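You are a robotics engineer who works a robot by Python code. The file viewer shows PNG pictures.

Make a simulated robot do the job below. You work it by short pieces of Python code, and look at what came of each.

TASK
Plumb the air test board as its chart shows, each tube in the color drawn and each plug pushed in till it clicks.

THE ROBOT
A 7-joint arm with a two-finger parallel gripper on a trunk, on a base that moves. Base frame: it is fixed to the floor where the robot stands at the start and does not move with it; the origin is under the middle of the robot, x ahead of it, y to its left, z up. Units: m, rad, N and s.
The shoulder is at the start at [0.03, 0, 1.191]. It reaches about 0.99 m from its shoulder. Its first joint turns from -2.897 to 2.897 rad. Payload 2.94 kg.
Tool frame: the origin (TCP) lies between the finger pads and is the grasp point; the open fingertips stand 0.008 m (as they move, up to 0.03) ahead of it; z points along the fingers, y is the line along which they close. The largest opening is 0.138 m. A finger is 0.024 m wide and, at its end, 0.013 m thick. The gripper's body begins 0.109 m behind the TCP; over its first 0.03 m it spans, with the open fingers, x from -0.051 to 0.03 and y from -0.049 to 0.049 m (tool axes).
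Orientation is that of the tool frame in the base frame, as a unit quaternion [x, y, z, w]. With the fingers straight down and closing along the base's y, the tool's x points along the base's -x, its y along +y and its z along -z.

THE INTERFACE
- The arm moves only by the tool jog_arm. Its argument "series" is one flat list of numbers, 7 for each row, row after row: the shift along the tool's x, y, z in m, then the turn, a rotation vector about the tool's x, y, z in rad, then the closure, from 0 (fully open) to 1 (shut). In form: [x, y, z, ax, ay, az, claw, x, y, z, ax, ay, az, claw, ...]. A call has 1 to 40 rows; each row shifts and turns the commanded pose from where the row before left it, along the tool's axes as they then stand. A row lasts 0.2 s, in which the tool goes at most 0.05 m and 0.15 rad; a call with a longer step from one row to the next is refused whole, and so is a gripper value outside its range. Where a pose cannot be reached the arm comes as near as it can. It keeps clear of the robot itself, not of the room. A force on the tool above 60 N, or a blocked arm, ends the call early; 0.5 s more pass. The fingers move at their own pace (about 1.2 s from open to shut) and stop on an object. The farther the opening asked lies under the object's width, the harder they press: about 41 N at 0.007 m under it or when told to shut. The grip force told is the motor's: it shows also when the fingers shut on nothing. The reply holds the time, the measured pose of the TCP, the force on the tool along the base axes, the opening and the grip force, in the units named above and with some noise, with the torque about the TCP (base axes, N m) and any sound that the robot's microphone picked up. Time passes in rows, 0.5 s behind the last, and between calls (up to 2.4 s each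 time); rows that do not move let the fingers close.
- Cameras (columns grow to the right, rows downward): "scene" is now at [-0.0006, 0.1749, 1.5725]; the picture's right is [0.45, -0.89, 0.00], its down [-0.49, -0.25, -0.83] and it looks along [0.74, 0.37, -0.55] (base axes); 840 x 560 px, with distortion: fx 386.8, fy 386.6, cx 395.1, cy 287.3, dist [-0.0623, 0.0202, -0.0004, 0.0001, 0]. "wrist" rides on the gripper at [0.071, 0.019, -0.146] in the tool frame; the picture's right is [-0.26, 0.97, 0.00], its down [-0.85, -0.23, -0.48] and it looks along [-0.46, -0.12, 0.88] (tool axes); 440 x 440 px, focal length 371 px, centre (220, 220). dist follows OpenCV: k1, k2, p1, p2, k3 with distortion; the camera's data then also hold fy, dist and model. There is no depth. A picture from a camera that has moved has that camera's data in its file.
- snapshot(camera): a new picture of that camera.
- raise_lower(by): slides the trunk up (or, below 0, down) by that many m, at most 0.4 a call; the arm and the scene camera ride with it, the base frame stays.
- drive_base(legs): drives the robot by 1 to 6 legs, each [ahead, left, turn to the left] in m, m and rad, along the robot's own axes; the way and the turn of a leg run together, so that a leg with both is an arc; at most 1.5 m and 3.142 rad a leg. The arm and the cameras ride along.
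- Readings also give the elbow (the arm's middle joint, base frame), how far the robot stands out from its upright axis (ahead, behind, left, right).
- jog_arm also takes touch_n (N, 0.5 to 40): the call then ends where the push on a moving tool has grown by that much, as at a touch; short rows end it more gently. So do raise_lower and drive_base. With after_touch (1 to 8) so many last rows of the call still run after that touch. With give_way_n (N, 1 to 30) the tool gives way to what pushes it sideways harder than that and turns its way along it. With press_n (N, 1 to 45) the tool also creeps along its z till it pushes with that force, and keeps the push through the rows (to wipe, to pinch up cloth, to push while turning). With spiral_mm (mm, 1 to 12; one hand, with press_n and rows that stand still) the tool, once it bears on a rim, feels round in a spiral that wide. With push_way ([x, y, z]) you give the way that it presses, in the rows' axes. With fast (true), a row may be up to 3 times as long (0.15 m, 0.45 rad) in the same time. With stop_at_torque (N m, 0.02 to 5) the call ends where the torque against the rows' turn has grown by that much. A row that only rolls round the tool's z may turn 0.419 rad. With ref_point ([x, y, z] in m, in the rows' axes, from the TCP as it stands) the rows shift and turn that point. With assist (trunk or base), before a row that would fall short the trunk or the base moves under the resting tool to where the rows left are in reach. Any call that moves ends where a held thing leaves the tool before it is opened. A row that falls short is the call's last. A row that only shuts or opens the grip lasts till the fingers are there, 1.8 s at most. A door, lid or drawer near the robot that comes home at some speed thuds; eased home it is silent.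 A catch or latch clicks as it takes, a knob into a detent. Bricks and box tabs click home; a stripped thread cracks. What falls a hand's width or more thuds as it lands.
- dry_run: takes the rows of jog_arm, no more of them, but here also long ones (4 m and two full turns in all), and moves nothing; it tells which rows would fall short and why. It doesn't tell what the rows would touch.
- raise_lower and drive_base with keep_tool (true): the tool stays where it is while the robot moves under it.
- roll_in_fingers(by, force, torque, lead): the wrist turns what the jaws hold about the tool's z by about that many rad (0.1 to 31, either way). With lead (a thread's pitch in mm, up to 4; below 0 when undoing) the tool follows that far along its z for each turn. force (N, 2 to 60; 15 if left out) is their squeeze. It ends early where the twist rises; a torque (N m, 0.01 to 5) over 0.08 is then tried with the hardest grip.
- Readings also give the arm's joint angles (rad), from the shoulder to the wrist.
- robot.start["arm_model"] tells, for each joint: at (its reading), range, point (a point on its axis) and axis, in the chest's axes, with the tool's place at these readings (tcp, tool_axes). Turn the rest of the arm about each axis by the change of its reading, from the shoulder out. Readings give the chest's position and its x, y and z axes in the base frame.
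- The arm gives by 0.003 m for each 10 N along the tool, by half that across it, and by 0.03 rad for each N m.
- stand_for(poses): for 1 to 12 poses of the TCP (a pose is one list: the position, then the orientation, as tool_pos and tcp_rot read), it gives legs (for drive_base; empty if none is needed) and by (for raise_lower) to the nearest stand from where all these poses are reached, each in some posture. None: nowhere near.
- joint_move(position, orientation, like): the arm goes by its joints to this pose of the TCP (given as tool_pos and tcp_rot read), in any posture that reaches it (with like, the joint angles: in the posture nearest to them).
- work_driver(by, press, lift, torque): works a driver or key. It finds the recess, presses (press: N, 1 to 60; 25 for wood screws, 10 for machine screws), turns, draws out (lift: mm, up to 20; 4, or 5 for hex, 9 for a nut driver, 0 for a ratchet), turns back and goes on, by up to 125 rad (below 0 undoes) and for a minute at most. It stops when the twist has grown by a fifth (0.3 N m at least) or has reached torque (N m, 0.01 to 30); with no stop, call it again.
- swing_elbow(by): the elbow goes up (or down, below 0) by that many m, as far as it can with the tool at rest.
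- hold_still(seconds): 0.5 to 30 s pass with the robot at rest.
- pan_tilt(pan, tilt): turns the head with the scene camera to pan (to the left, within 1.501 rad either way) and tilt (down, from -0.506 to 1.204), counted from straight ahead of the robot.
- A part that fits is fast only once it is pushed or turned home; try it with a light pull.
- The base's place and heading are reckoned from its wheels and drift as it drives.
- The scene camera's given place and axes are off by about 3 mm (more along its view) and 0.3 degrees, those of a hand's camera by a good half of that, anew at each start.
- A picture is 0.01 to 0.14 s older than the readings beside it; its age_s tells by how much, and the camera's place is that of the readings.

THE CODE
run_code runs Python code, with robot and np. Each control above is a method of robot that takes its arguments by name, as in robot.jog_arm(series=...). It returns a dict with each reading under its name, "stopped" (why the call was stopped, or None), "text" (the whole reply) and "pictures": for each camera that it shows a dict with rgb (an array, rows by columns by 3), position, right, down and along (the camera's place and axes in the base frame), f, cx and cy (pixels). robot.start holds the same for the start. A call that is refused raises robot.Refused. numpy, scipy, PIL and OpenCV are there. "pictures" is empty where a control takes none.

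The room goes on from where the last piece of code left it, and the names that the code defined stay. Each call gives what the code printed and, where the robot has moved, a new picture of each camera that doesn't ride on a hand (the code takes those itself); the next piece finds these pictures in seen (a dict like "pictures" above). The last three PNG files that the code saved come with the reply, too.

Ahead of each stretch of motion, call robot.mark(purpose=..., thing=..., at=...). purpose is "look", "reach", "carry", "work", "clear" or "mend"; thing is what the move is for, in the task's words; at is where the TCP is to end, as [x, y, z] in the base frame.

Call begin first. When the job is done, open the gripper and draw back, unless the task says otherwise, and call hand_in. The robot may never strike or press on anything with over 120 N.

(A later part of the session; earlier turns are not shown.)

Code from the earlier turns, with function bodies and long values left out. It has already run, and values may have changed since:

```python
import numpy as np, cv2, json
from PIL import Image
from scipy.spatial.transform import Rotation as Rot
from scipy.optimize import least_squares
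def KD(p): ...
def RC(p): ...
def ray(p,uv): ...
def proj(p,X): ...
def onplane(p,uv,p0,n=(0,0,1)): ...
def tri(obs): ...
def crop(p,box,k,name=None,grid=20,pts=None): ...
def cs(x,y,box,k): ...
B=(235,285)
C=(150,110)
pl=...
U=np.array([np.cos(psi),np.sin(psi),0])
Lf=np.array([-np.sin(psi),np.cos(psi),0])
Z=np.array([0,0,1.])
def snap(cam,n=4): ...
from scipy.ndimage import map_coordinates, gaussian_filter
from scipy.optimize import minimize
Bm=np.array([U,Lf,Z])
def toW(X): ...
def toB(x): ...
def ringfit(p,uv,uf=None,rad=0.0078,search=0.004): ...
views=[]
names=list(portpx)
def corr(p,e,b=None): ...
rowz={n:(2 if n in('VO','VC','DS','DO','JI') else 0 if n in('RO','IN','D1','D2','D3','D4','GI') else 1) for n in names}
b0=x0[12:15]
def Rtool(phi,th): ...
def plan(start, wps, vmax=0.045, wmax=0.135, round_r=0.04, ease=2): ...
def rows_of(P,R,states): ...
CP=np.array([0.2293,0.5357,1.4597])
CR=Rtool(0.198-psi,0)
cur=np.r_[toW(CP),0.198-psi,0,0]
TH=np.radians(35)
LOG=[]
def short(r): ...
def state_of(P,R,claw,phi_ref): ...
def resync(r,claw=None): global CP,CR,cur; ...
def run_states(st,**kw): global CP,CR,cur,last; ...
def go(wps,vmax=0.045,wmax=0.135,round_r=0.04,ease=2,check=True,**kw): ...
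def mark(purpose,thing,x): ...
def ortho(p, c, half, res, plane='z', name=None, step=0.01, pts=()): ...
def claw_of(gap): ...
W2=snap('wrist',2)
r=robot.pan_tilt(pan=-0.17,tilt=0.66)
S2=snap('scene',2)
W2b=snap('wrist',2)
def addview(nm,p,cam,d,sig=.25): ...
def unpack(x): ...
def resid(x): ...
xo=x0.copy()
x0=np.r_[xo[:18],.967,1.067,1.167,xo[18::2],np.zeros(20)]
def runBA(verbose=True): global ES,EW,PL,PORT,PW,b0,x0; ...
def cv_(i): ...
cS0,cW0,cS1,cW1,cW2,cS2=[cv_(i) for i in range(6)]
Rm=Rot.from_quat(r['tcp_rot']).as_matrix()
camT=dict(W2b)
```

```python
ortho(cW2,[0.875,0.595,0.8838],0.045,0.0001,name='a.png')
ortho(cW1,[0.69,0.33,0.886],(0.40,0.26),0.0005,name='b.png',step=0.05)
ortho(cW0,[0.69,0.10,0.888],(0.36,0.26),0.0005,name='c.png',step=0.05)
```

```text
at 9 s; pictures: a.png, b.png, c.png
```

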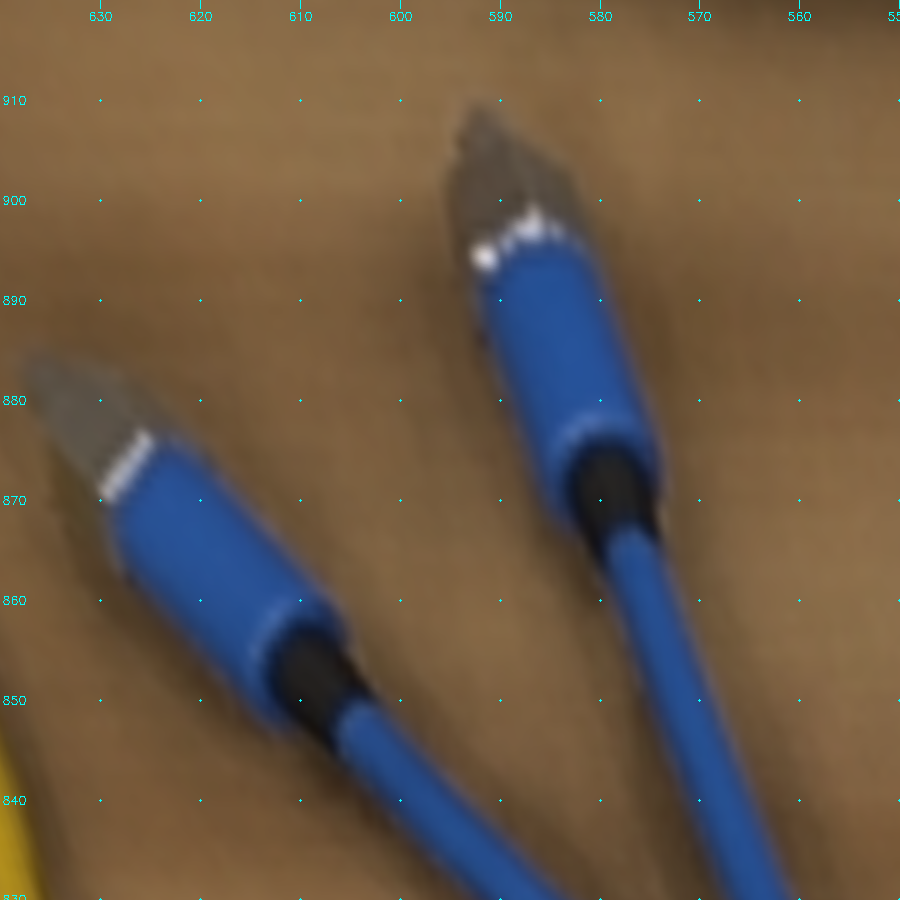

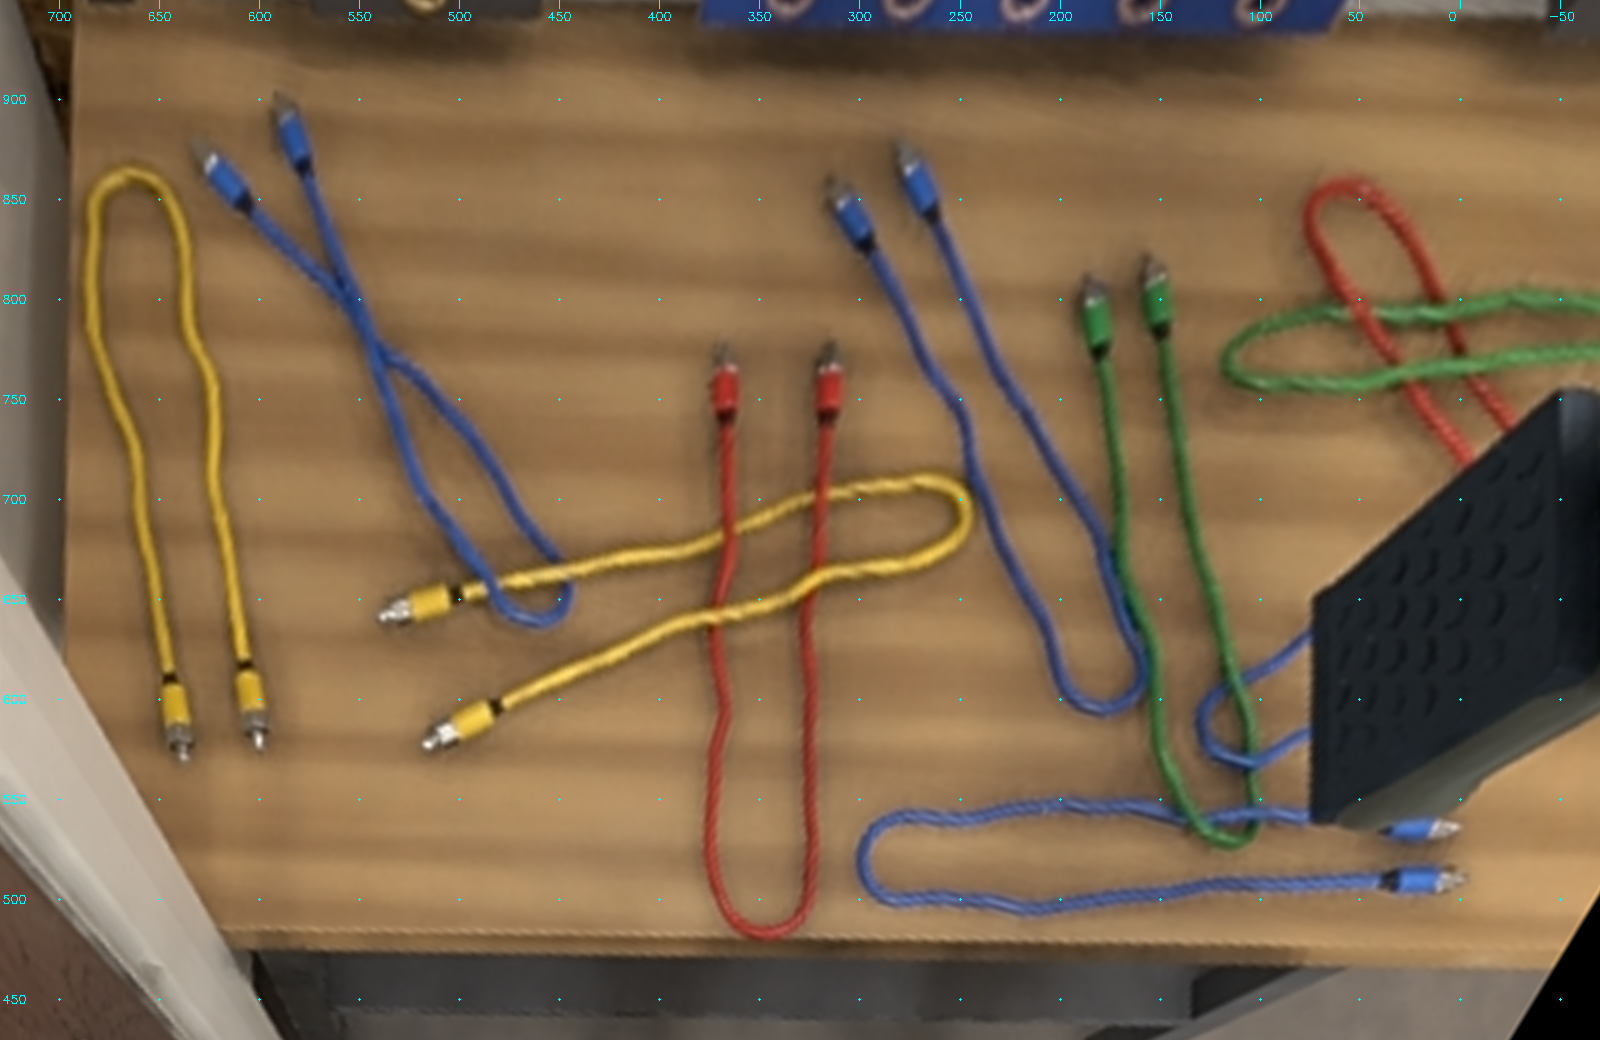

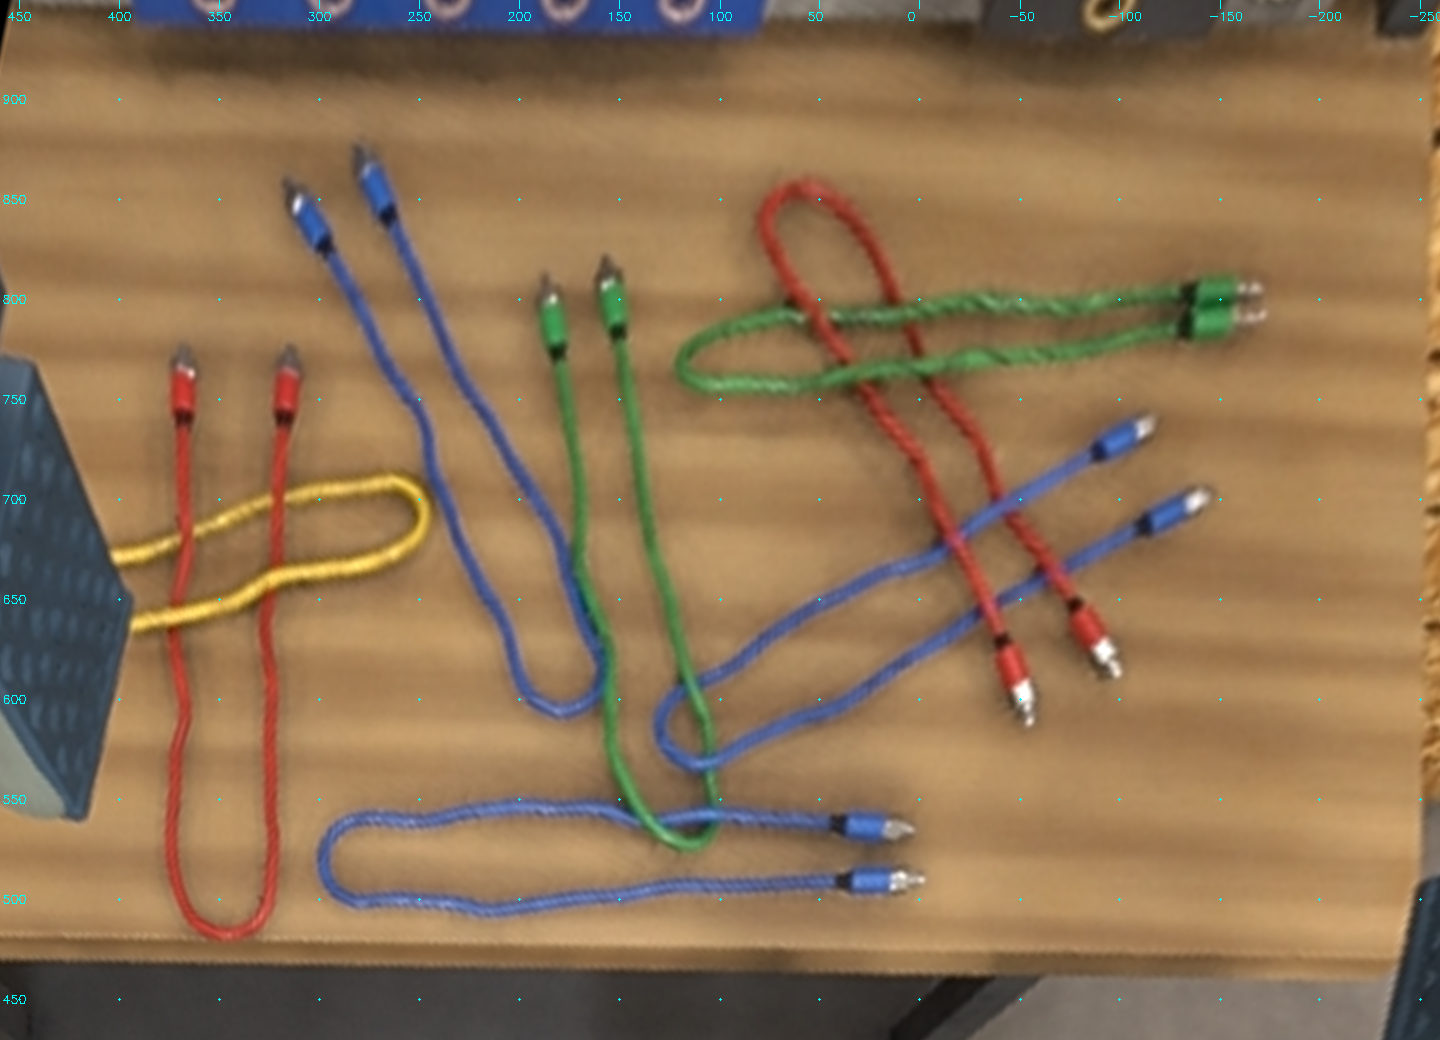

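```python
DIM=dict(rt=.003,rc=.0042,lc=.006,rb=.00625,lb=.0195,rh=.0055,lh=.0095,rs=.0022,ls=.0105)
def axis_of(phi,pit=0): return np.array([np.cos(phi)*np.cos(pit),np.sin(phi)*np.cos(pit),np.sin(pit)])
def segs(D): 
    a=D['lb'];b=a+D['lh']
    return [(-D['lc']-.008,-D['lc'],D['rt'],1),(-D['lc'],0,D['rc'],2),(0,a,D['rb'],1),(a,b,D['rh'],3),(b,b+D['ls'],D['rs'],3)]
_an=np.linspace(0,2*np.pi,28,endpoint=False)
def plug_polys(p,O,ax,D):
    O=toB(O);ax=toB(ax);e1=np.cross(ax,Z);e1/=np.linalg.norm(e1);e2=np.cross(ax,e1)
    cir=np.outer(np.cos(_an),e1)+np.outer(np.sin(_an),e2);sc=(p['position']-O)@ax
    out=[]
    for s0,s1,rr,lab in sorted(segs(D),key=lambda g:-(0 if g[0]<=sc<=g[1] else abs((g[0]+g[1])/2-sc))):
        q=proj(p,np.vstack([O+ax*s0+cir*rr,O+ax*s1+cir*rr]))
        out.append((cv2.convexHull(q.astype(np.float32))[:,0],lab))
    return out
def plug_masks(p,O,ax,D,box,ss=8):
    x0_,y0_,x1_,y1_=box;L=np.zeros(((y1_-y0_)*ss,(x1_-x0_)*ss),np.uint8)
    for h,lab in plug_polys(p,O,ax,D):
        cv2.fillConvexPoly(L,np.round(((h-[x0_,y0_]+.5)*ss-.5)*16).astype(np.int32),lab,8,4)
    M=[cv2.GaussianBlur(cv2.resize((L==k).astype(np.float32),(x1_-x0_,y1_-y0_),interpolation=cv2.INTER_AREA),(0,0),.7) for k in (1,2,3)]
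    return np.stack([1-sum(M)]+M,-1)
def feat(rgb):
    a=rgb.astype(float);s=a.sum(-1,keepdims=True)
    return np.concatenate([a/(s+50),0.06*np.log(s+30)],-1)
def plug_cost_fn(p,O,ax,D,margin=3,excl=None):
    q=np.vstack([h for h,l in plug_polys(p,O,ax,D)]);H,Wd=p['rgb'].shape[:2]
    box=(max(0,int(q[:,0].min())-margin-3),max(0,int(q[:,1].min())-margin-3),min(Wd,int(q[:,0].max())+margin+4),min(H,int(q[:,1].max())+margin+4))
    M=plug_masks(p,O,ax,D,box)
    roi=cv2.dilate((M[...,0]<.5).astype(np.uint8),cv2.getStructuringElement(cv2.MORPH_ELLIPSE,(2*margin+1,)*2))>0
    t=proj(p,toB(np.array([O-ax*(D['lc']+.003),O])));dv=(t[1]-t[0])/np.linalg.norm(t[1]-t[0])
    yy,xx=np.mgrid[box[1]:box[3],box[0]:box[2]]
    roi&=((xx-t[0,0])*dv[0]+(yy-t[0,1])*dv[1])>0
    if excl is not None: roi&=~excl[box[1]:box[3],box[0]:box[2]]
    F=feat(p['rgb'][box[1]:box[3],box[0]:box[2]])[roi]
    def f(O,ax,D):
        M=plug_masks(p,O,ax,D,box)[roi]
        c=np.linalg.solve(M.T@M+1e-3*np.eye(4),M.T@F);e=((M@c-F)**2).sum(1)
        return np.log1p(e/.06**2).mean()
    return f
def nm(f,x,steps,it=400):
    x=np.array(x,float);steps=np.array(steps,float)
    r=minimize(lambda y:f(x+y*steps),np.zeros(len(x)),method='Nelder-Mead',options={'xatol':.02,'fatol':1e-5,'maxfev':it,'initial_simplex':np.vstack([np.zeros(len(x)),np.eye(len(x))])})
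    return x+r.x*steps,r.fun
def fitplug(ps,x,free=(0,1,3),D=None,excl=None):
    # x=[u,l,z,phi,pitch] of the body's rear face
    D=D or DIM;x=np.array(x,float);free=list(free);stp=np.array([.001,.001,.001,.06,.06])
    for margin in (7,4,3):
        fs=[plug_cost_fn(p,x[:3],axis_of(x[3],x[4]),D,margin,excl) for p in ps]
        def f(y):
            z=x.copy();z[free]=y;return sum(g(z[:3],axis_of(z[3],z[4]),D) for g in fs)
        x[free],c=nm(f,x[free],stp[free]*(2 if margin==7 else .7))
    return x,c
def showplug(p,x,name=None,half=40,k=8,D=None,pts=None,c=None):
    D=D or DIM;ax=axis_of(x[3],x[4]);c=proj(p,toB(x[:3]+ax*.015))[0] if c is None else c
    box=(int(c[0])-half,int(c[1])-half,int(c[0])+half,int(c[1])+half)
    a=crop(p,box,k,grid=10,pts=pts);b=a.copy()
    for h,lab in plug_polys(p,x[:3],ax,D): cv2.polylines(b,[np.round((h-box[:2]+.5)*k).astype(np.int32)],True,(255,255,255),1)
    im=np.hstack([a,b])
    if name: Image.fromarray(im).save(name)
    return im
xa,c=fitplug([cW2],[.8705,.5795,.883,.31,0]);print(xa,c)
xb,c=fitplug([cW2],[.853,.610,.883,.72,0]);print(xb,c)
Image.fromarray(np.vstack([showplug(cW2,xa,half=30,k=10),showplug(cW2,xb,half=30,k=10)])).save('a.png')
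TIPZ=0.030
def grasp_pose(x,th=TH,s=0.005,h=0.0055):
    # TCP so that the pads' low corner is at s along the plug and h under its axis
    R=Bm@Rtool(x[3],th);corner=x[:3]+axis_of(x[3])*s-Z*h
    return corner-R@np.array([0.012,0,TIPZ])
G=grasp_pose(xa);print(G,cur)
```

```text
[0.8716 0.5794 0.883  0.3287 0.    ] 0.22435290940210012
[0.8536 0.6097 0.883  0.7357 0.    ] 0.29090033506173923
[0.8693 0.5786 0.909 ] [0.76   0.54   1.055  0.36   0.6109 0.7971]
at 9 s; pictures: a.png
```

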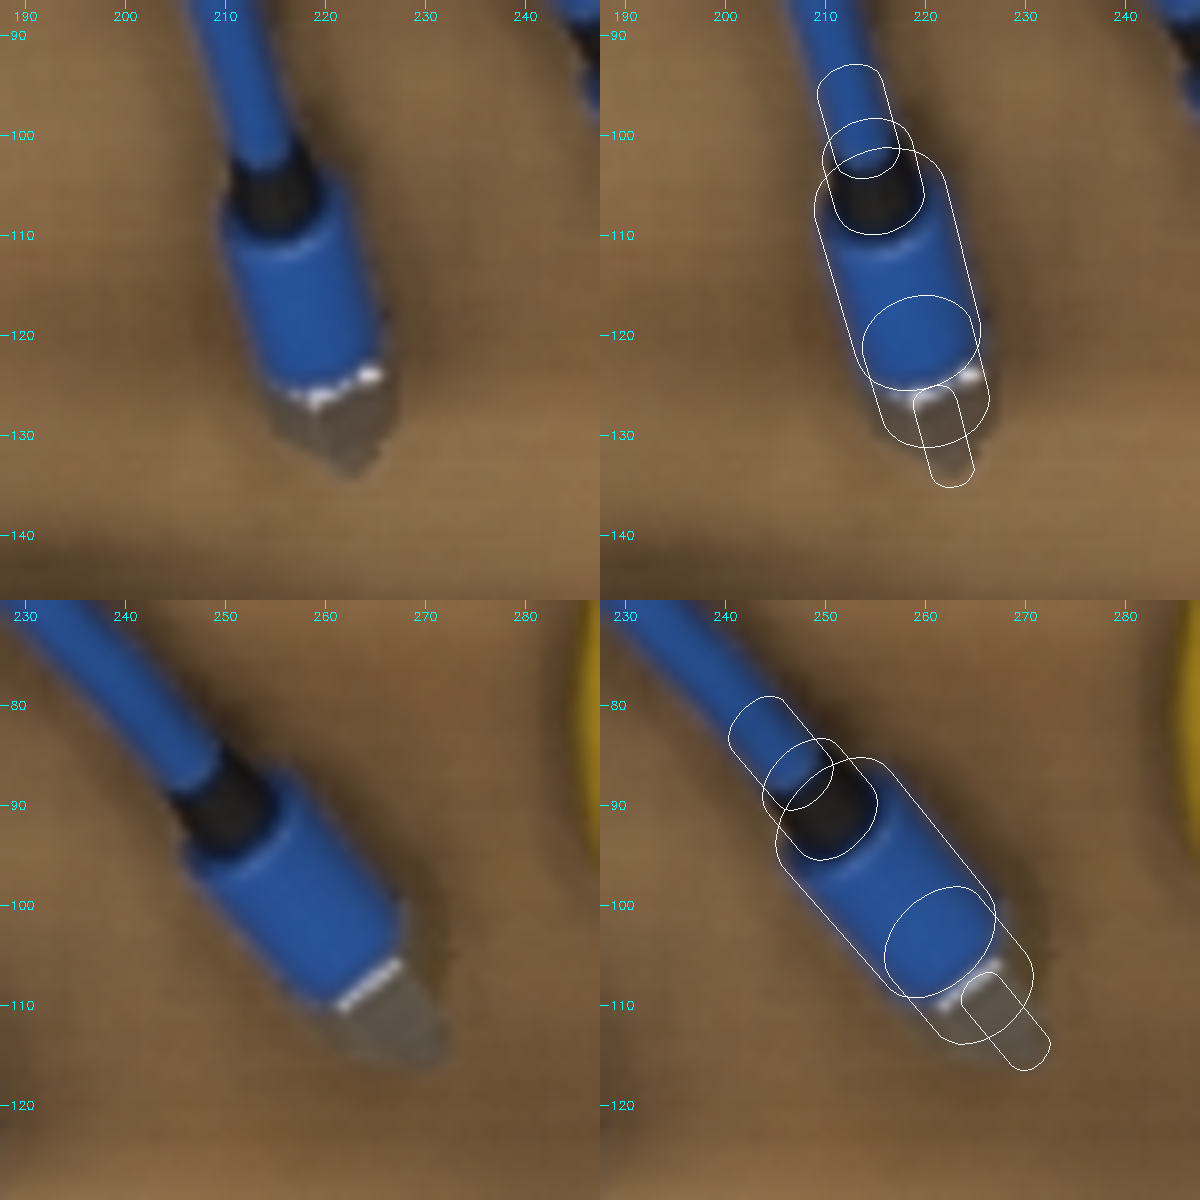

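```python
zt_=(Bm@Rtool(xa[3],TH))[:,2]
mark('reach','blue tube plug',G)
r=go([np.r_[G-zt_*0.025,xa[3],TH,claw_of(0.028)]])
W3=snap('wrist',2)
cW3=corr(W3,EW)
print(CR.T@(W3['position']-CP))
crop(W3,(0,0,440,440),3,'a.png',grid=20,pts=proj(cW3,[PORT['RO'],toB(xa[:3]),toB(xb[:3])]))
x3,c=fitplug([cW3],xa);print(x3,c)
x4,c=fitplug([cW2,cW3],xa,free=(0,1,2,3));print(x4,c)
showplug(cW3,x3,'b.png',half=45)
```

```text
t 10.5 tcp [0.8586 0.5735 0.9291] err mm [ 2.8 -0.5 -0.3] rot [-0.002  0.003  0.003] F [ 0.3 -0.3 -0.1] M [ 0.01 -0.   -0.01] gap 0.0278 0.0 
   q [-0.534, 1.157, -0.068, 0.963, -0.099, 0.426, 0.26] elb [0.43 0.38 1.3 ] chest [0.0509, 0.23, 1.1912] None ["joints allow a turn about the tool's z of: [3.316, -3.84]"]
[ 0.0691  0.0176 -0.1444]
[0.8729 0.5796 0.883  0.331  0.    ] 0.2807531251118662
[0.8697 0.5788 0.8852 0.3305 0.    ] 0.5295318597289571
at 10 s; pictures: scene, a.png, b.png
```

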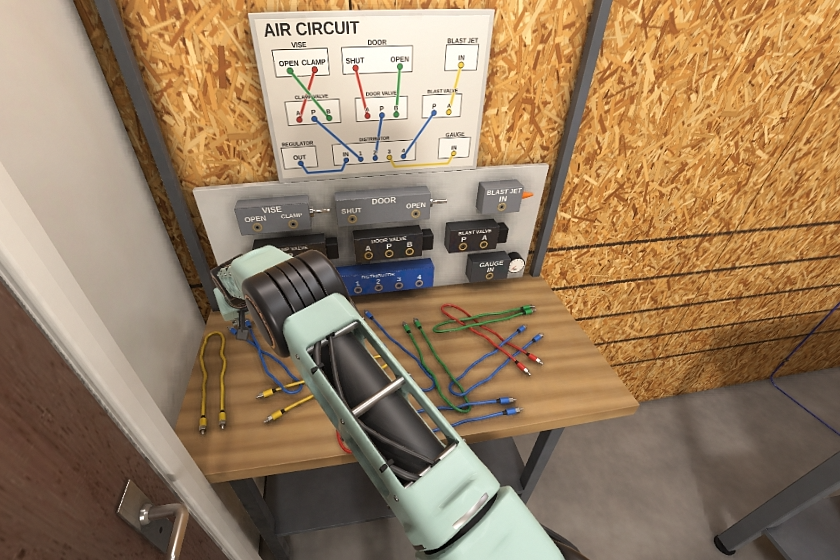

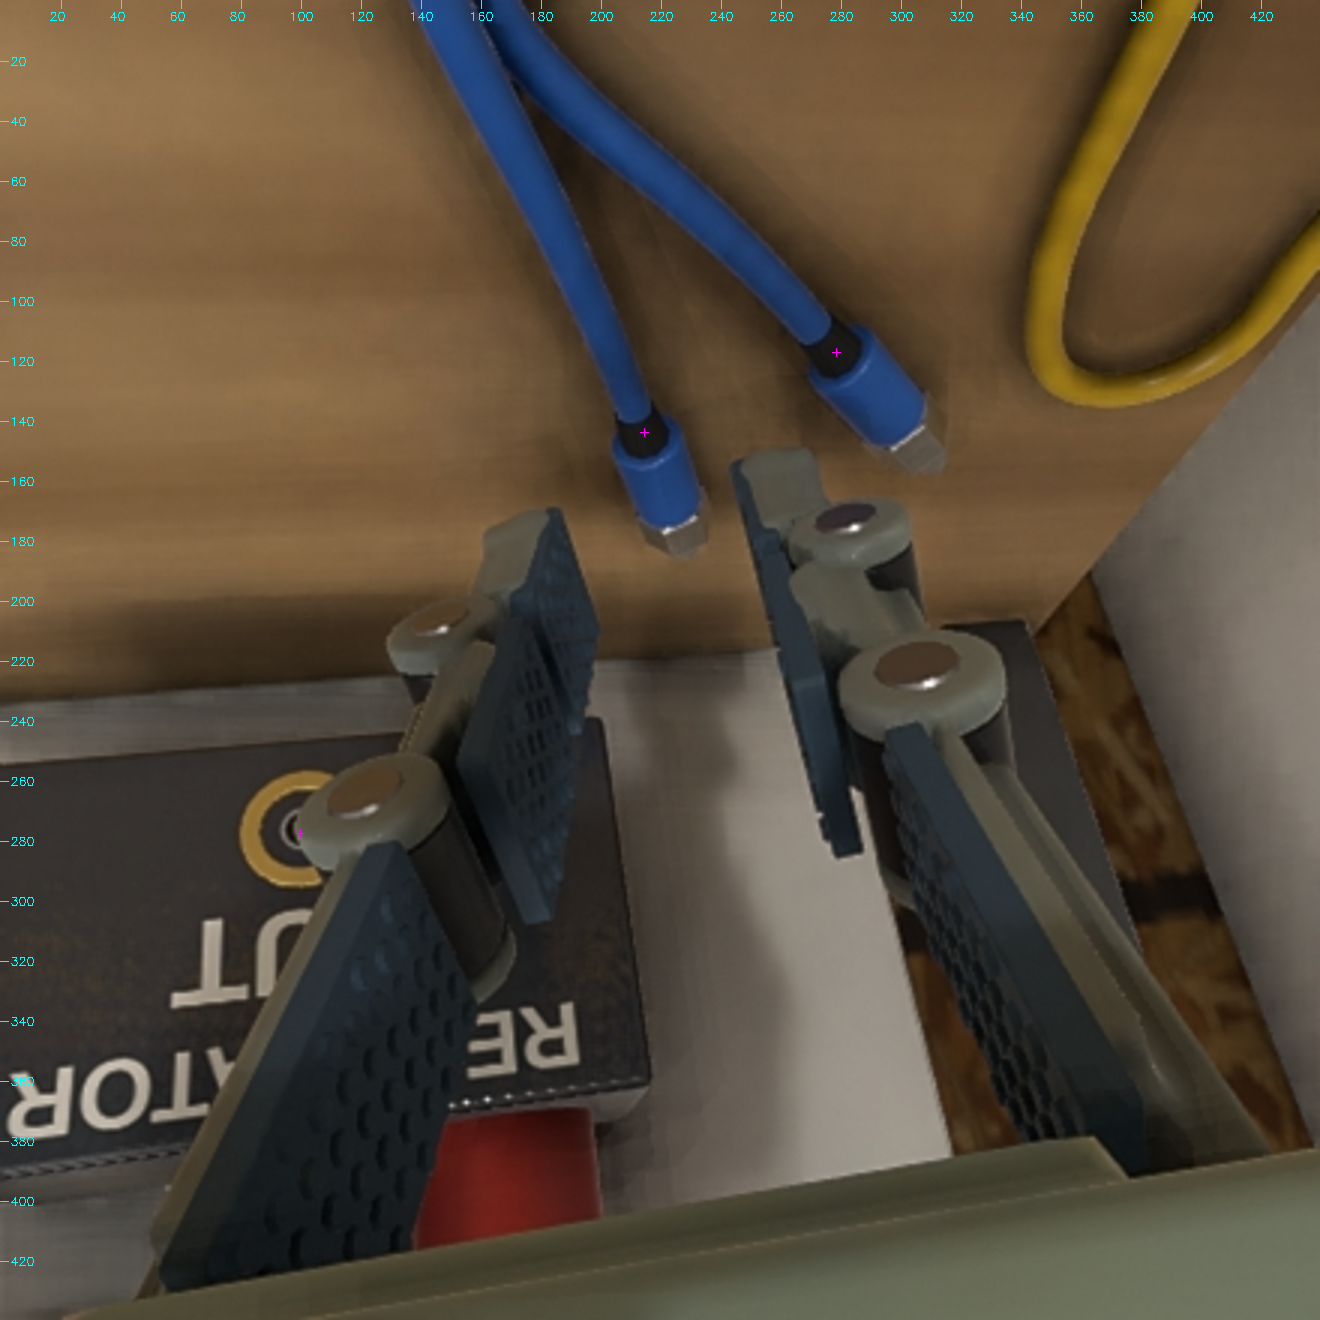

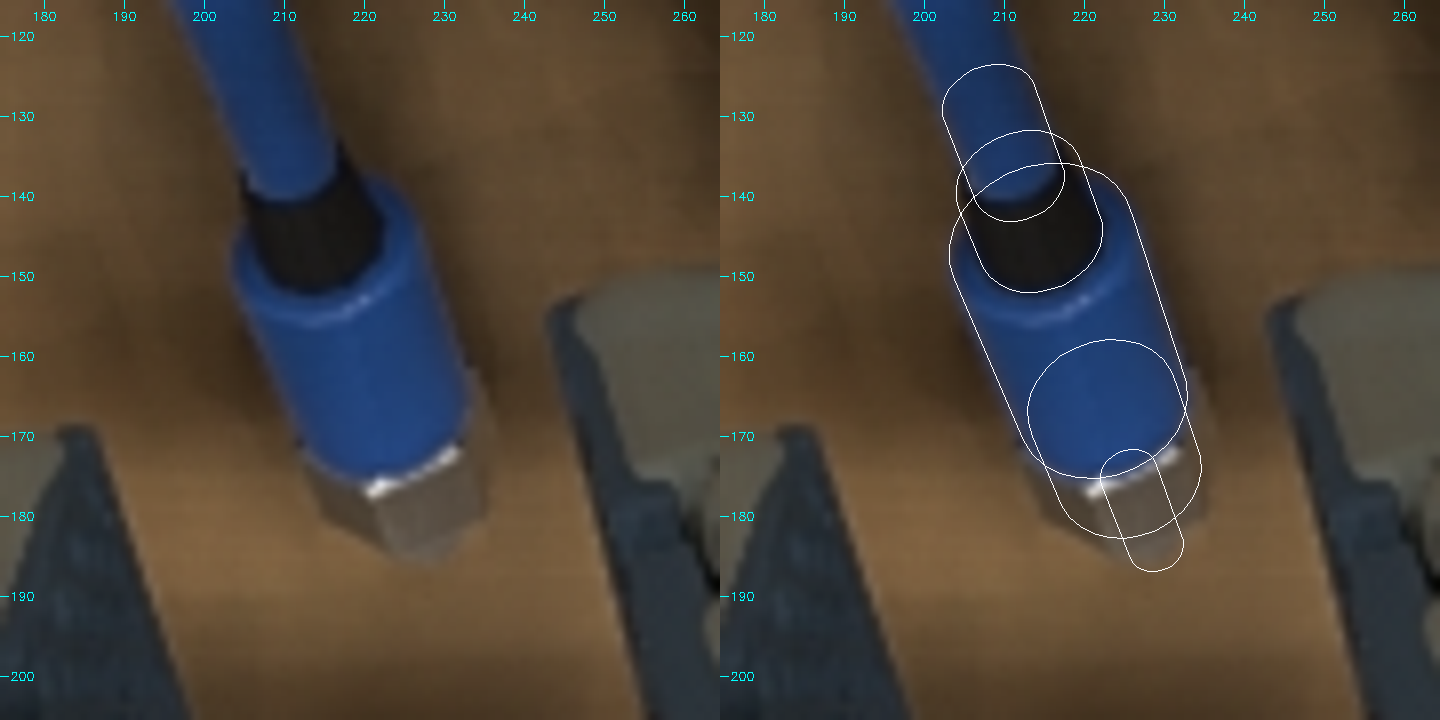

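```python
DIM.update(rb=.006,rh=.0064,rc=.004,rt=.0028)
def fitdims(ps,x,keys):
    fs=[plug_cost_fn(p,x[:3],axis_of(x[3],x[4]),DIM,4) for p in ps]
    def f(y):
        z=x.copy();z[[0,1,3]]=y[:3];D=dict(DIM);D.update(zip(keys,y[3:]));return sum(g(z[:3],axis_of(z[3],z[4]),D) for g in fs)
    y=np.r_[x[[0,1,3]],[DIM[k] for k in keys]]
    for i in range(2): y,c=nm(f,y,[.0007,.0007,.03]+[.0005]*len(keys),900)
    return y,c
keys=['rt','rc','lc','rb','lb','rh','lh']
x3[2]=.884;x3,c=fitplug([cW3],x3)
y,c=fitdims([cW3],x3,keys);print(y*1e3,c)
x3[[0,1,3]]=y[:3]
off=toW(np.array(last['tool_pos'])-CP)
G=grasp_pose(x3)-off*[1,1,0];print(G)
mark('reach','blue tube plug',G)
go([np.r_[G+Z*0.007,x3[3],TH,cur[5]]],vmax=.012)
r=go([np.r_[G-Z*0.006,x3[3],TH,cur[5]]],vmax=.0012,ease=0,touch_n=2.5)
print(r['text'])
W4=snap('wrist',2);cW4=corr(W4,EW)
x5,c=fitplug([cW4],x3);print(x5,c)
showplug(cW4,x5,'b.png',half=45)
```

```text
[871.9196 579.3849 330.8431   2.6872   4.0163   7.3698   6.1422  19.4235   6.8732   9.0679] 0.2254404401814245
[0.8669 0.5791 0.91  ]
t 11.7 tcp [0.8669 0.578  0.9158] err mm [ 0.1 -1.1 -1.2] rot [-0.002  0.003  0.002] F [-1.1  0.5 -0.1] M [-0.03 -0.    0.01] gap 0.0278 0.0 
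   q [-0.531, 1.22, -0.066, 0.871, -0.098, 0.456, 0.257] elb [0.43 0.38 1.28] chest [0.051, 0.23, 1.1912] None ["joints allow a turn about the tool's z of: [3.316, -3.665]"]
t 13.7 tcp [0.867  0.5779 0.9105] err mm [ 0.2 -1.2  6.5] rot [-0.002  0.003  0.002] F [-0.3 -0.5  1.1] M [0.02 0.02 0.01] gap 0.0278 0.1 
   q [-0.531, 1.225, -0.066, 0.876, -0.098, 0.443, 0.258] elb [0.43 0.38 1.28] chest [0.0509, 0.23, 1.1912] stopped in row 8: the force on the tool changed by as much as was asked; the commanded pose now lies on the row's line, as far along as the tool got ["joints allow a turn about the tool's z of: [3.316, -3.665]", "stopped in row 8: the force on the tool changed by as much as was asked; the commanded pose now lies on the row's line, as far along as the tool got"]
   resynced [0.867  0.5779 0.9105 0.3331 0.6071 0.7971]
time: 13.7
tool_pos: [0.726, 0.7474, 0.9105]
tcp_rot: [-0.257, 0.919, 0.08, 0.288]
ft_force: [-0.2, -0.6, 1.1]
moment: [0.02, 0.02, 0.01]
finger_gap: 0.0278
finger_force: 0.1
joint angles: [-0.531, 1.225, -0.066, 0.876, -0.098, 0.443, 0.258]
elbow: [0.3441, 0.4636, 1.2828]
joints allow a turn about the tool's z of: [3.316, -3.665]
trunk travel left (down, up): [-0.412, 0.042]
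robot x, y, heading: [0.0504, 0.2284, 0.198]
stands out: [0.797, 0.283, 0.409, 0.283]
chest position: [0.0509, 0.23, 1.1912]
chest axes: [[0.9805, 0.1966, 0.0001], [-0.1966, 0.9805, 0.0], [-0.0001, 0.0, 1.0]]
head pan, tilt: [-0.169, 0.66]
stopped in row 8: the force on the tool changed by as much as was asked; the commanded pose now lies on the row's line, as far along as the tool got
[0.8712 0.5786 0.884  0.3291 0.    ] 0.37707268886386663
at 14 s; pictures: scene, b.png
```

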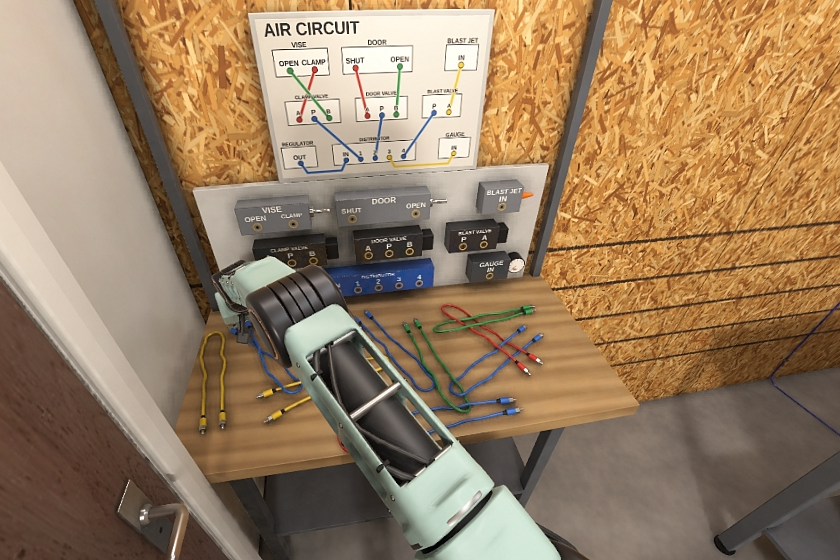

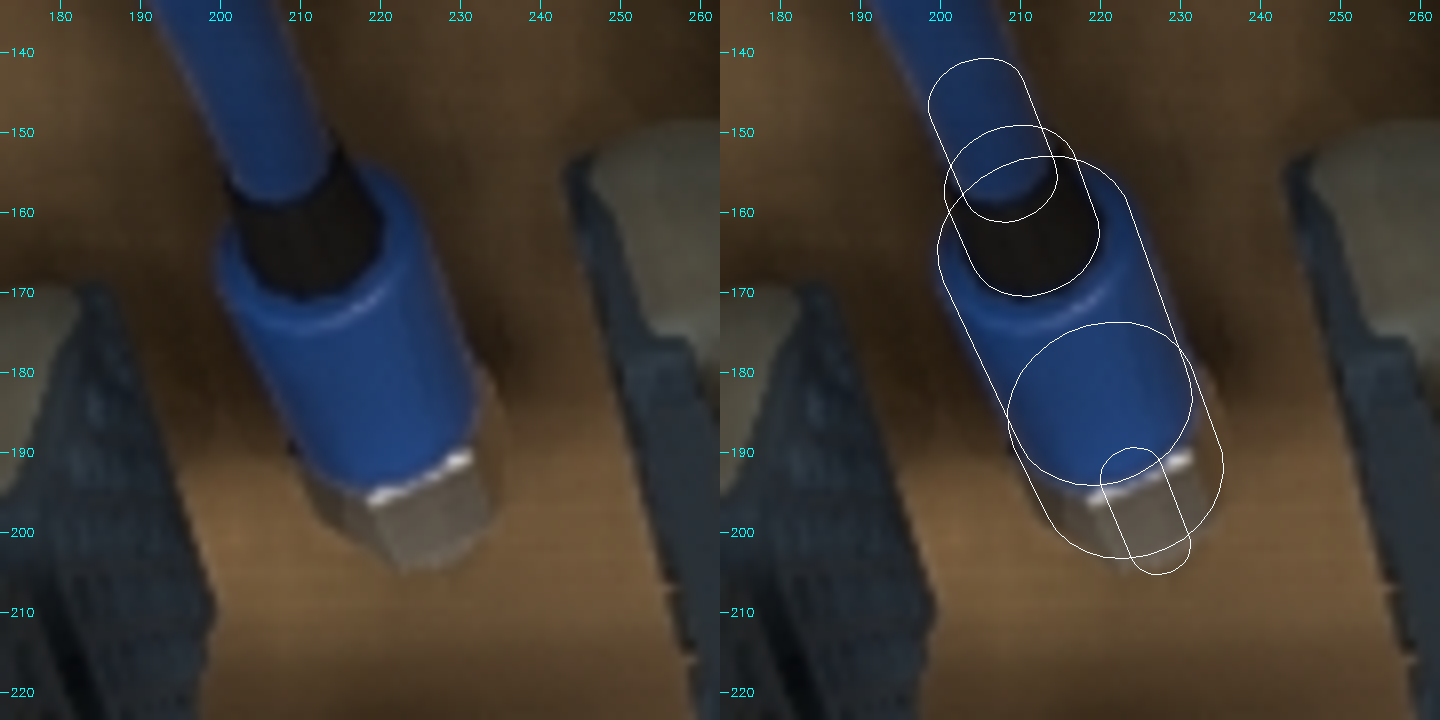

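```python
DIM.update(rt=.0027,rc=.004,lc=.0073,rb=.006,lb=.0192,rh=.0067,lh=.009,ls=.010)
ZA=0.8863
def setcur(c):
    global cur,CP,CR
    cur=np.array(c,float);CP=toB(cur[:3]);CR=Rtool(cur[3],cur[4])
setcur([G[0],G[1],0.9112,x3[3],TH,cur[5]])
x5[2]=ZA;x5,c=fitplug([cW4],x5);print(x5,c,grasp_pose(x5,h=.0068),cur)
mark('reach','blue tube plug',cur)
a=cur.copy();a[:3]+=-axis_of(cur[3])*0.0015+Z*0.0004;a[5]=1
r=run_states(np.array([a,a]))
W5=snap('wrist',2);cW5=corr(W5,EW)
x6,c=fitplug([cW5],x5);print(x6,c)
showplug(cW5,x6,'b.png',half=45)
crop(W5,(0,0,440,440),2,'a.png')
```

```text
[0.8681 0.5779 0.8863 0.3302 0.    ] 0.313229290463076 [0.8658 0.5772 0.911 ] [0.8669 0.5791 0.9112 0.3308 0.6109 0.7971]
t 14.1 tcp [0.8669 0.5787 0.9109] err mm [ 1.4 -0.  -0.7] rot [-0.001  0.001  0.   ] F [ 0.7  0.  -0.7] M [-0.01 -0.02  0.01] gap 0.0123 13.3 
   q [-0.532, 1.22, -0.068, 0.885, -0.098, 0.438, 0.26] elb [0.43 0.38 1.28] chest [0.051, 0.2301, 1.1912] None ["joints allow a turn about the tool's z of: [3.316, -3.665]"]
[0.8679 0.5799 0.8863 0.3247 0.    ] 0.5036104942628239
at 15 s; pictures: scene, b.png, a.png
```

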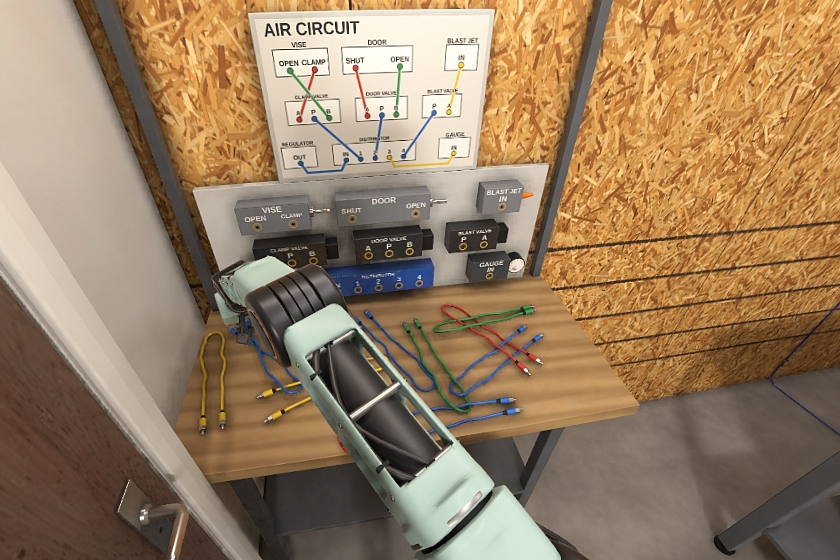

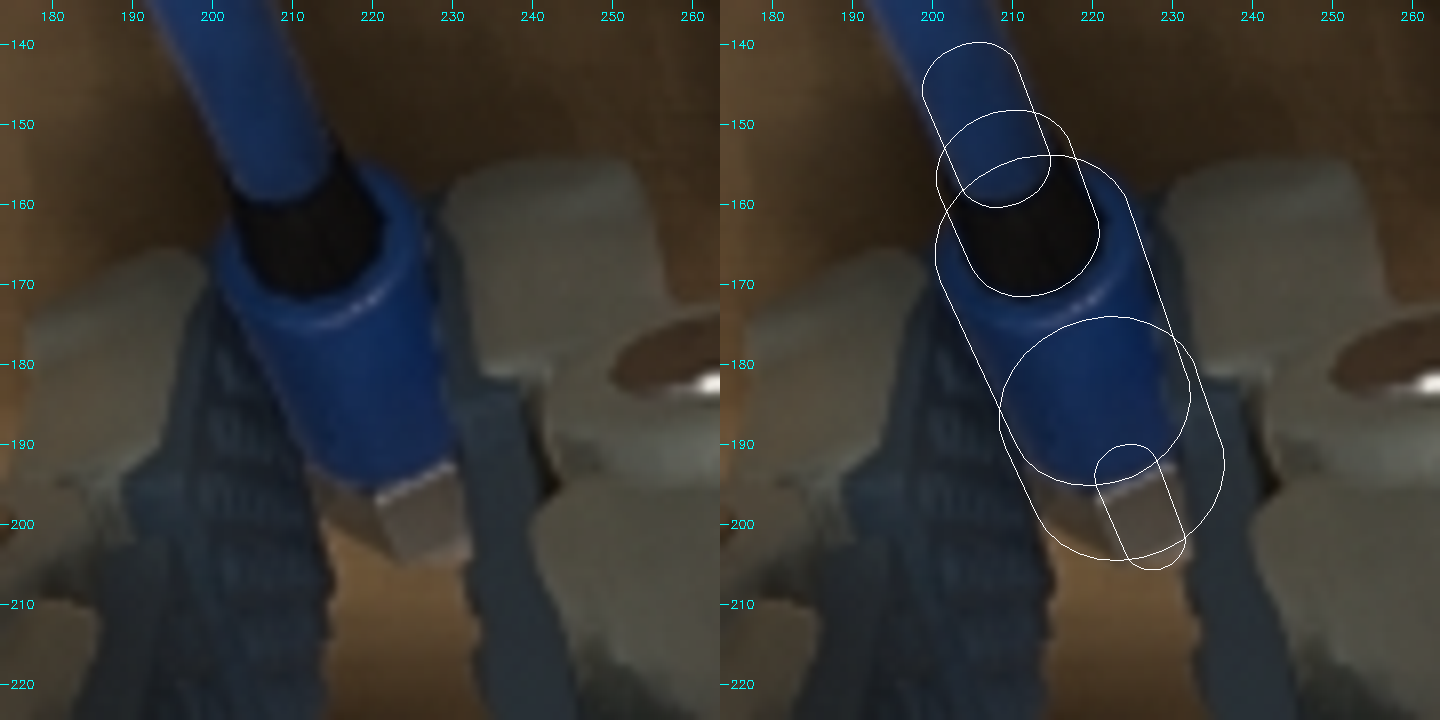

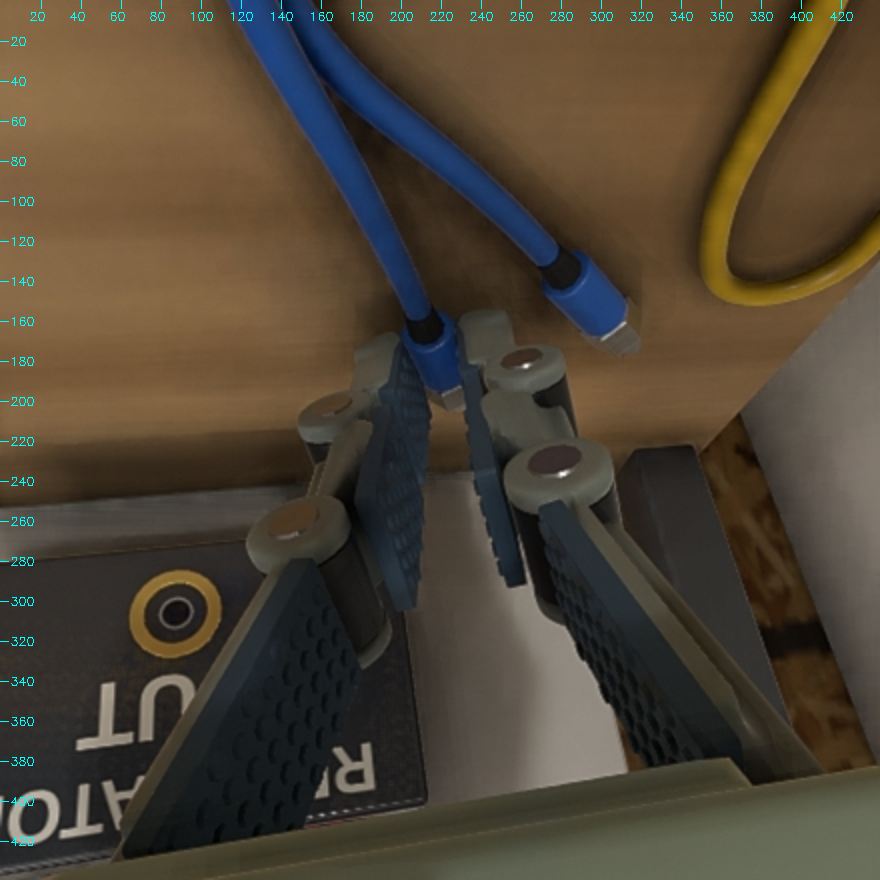

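```python
def ringfit2(p,Xw,ro=.010,ri=.007,search=.004,ret=False):
    # edge fit of the brass ring in the board's plane; tolerates hidden parts
    im=p['rgb'].astype(float); y=(im[...,0]-im[...,2])/(im.sum(-1)+60)
    a=np.linspace(0,2*np.pi,72,endpoint=False);cir=np.c_[np.zeros(72),np.cos(a),np.sin(a)]
    def samp(X):
        q=proj(p,toB(X.reshape(-1,3)));return map_coordinates(y,[q[:,1],q[:,0]],order=1,cval=np.nan).reshape(X.shape[:-1])
    g=np.arange(-search,search+1e-9,.0007);best=None;rm=(ro+ri)/2
    for i in g:
        for j in g:
            c=Xw+[0,i,j];v=samp(c+cir[None]*np.array([ri-.0013,rm,ro+.0013])[:,None,None])
            s_=np.nansum(np.clip(np.minimum(v[1]-v[0],v[1]-v[2]),0,.2))
            if best is None or s_>best[0]: best=(s_,c)
    c=best[1];rs=np.arange(ri-.002,ro+.002,.0001)
    for it in range(2):
        v=samp(c+cir[:,None,:]*rs[None,:,None]);E=[];Rr=[]
        for k in range(72):
            pr=v[k]
            if np.isnan(pr).any(): continue
            mid=pr[np.abs(rs-rm)<.0006].mean();lo1=pr[:6].mean();lo2=pr[-6:].mean()
            if mid-max(lo1,lo2)<.07: continue
            km=int(np.argmin(np.abs(rs-rm)))
            r1=np.interp((mid+lo1)/2,np.maximum.accumulate(pr[:km+1]),rs[:km+1]);r2=np.interp((mid+lo2)/2,np.maximum.accumulate(pr[km:][::-1]),rs[km:][::-1])
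            E+=[c[1:]+cir[k,1:]*r1,c[1:]+cir[k,1:]*r2];Rr+=[ri,ro]
        if len(E)<16: return None
        E=np.array(E);Rr=np.array(Rr)
        sol=least_squares(lambda d:(np.linalg.norm(E-d*1e-3,axis=1)-Rr)*1e3,c[1:]*1e3,loss='cauchy',f_scale=.25);c=np.r_[c[0],sol.x*1e-3]
    rr=np.linalg.norm(E-c[1:],axis=1);good=np.abs(rr-Rr)<.0005
    return c,good.mean()*len(E)/144,(np.median(rr[0::2]),np.median(rr[1::2]))
print(ringfit2(cW5,PW['RO']),PW['RO']);print(ringfit2(cW2,PW['CP']),PW['CP']);print(ringfit2(cW3,PW['RO']))
def hold_from(p,x):
    R=RC(p);return dict(O=R@(toB(x[:3])-p['position']),ax=R@toB(axis_of(x[3],x[4])))
def held(p,H):
    R=RC(p);O=toW(p['position']+R.T@H['O']);a=toW(R.T@H['ax'])
    return np.r_[O,np.arctan2(a[1],a[0]),np.arcsin(a[2])]
LT=DIM['lb']+DIM['lh']+DIM['ls']
x6[3]=cur[3];H=hold_from(cW5,x6)
tipT=(Bm@CR).T@(x6[:3]+axis_of(x6[3])*LT-toW(np.array(last['tool_pos'])));print('tip in tool',tipT)
def PHIB(): return -np.arctan(PL[1])
def tcp_for_tip(tip,phi,th=TH): return tip-(Bm@Rtool(phi,th))@tipT
pb=PHIB();tgt=tcp_for_tip(PW['IN']+[-.04,.045,.008],pb)
mark('carry','blue tube plug to distributor IN',tcp_for_tip(PW['IN'],pb))
a=cur.copy();a[:3]+=[-.035,-.02,.045]
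r=go([a,np.r_[tgt,pb,TH,1]],vmax=.035)
W6=snap('wrist',2);cW6=corr(W6,EW)
xh=held(cW6,H);print(xh)
showplug(cW6,xh,'b.png',half=45)
crop(W6,(0,0,440,440),2,'a.png',pts=proj(cW6,[PORT[n] for n in names]))
```

```text
(array([0.9081, 0.5164, 0.9352]), np.float64(0.3333333333333333), (np.float64(0.006621476224269075), np.float64(0.010907624976069678))) [0.9081 0.5153 0.9365]
(array([0.9069, 0.4469, 1.0415]), np.float64(0.14583333333333334), (np.float64(0.00686773388687571), np.float64(0.011702629530316623))) [0.9069 0.4456 1.0413]
(array([0.9081, 0.5151, 0.9348]), np.float64(0.2569444444444444), (np.float64(0.005922556990287782), np.float64(0.010285778833413235)))
tip in tool [-0.0183  0.0009  0.0429]
t 17.9 tcp [0.8272 0.3898 0.9691] err mm [ 1.6 -0.9 -0.1] rot [-0.002  0.003 -0.002] F [ 0.5 -0.7 -0.5] M [ 0.   -0.03  0.01] gap 0.0123 41.1 
   q [-0.524, 0.864, -0.286, 1.475, -0.045, 0.255, 0.443] elb [0.39 0.35 1.4 ] chest [0.0509, 0.23, 1.1912] None ["joints allow a turn about the tool's z of: [3.491, -4.363]"]
[ 0.831   0.3906  0.9442 -0.0183  0.0013]
at 19 s; pictures: scene, b.png, a.png
```

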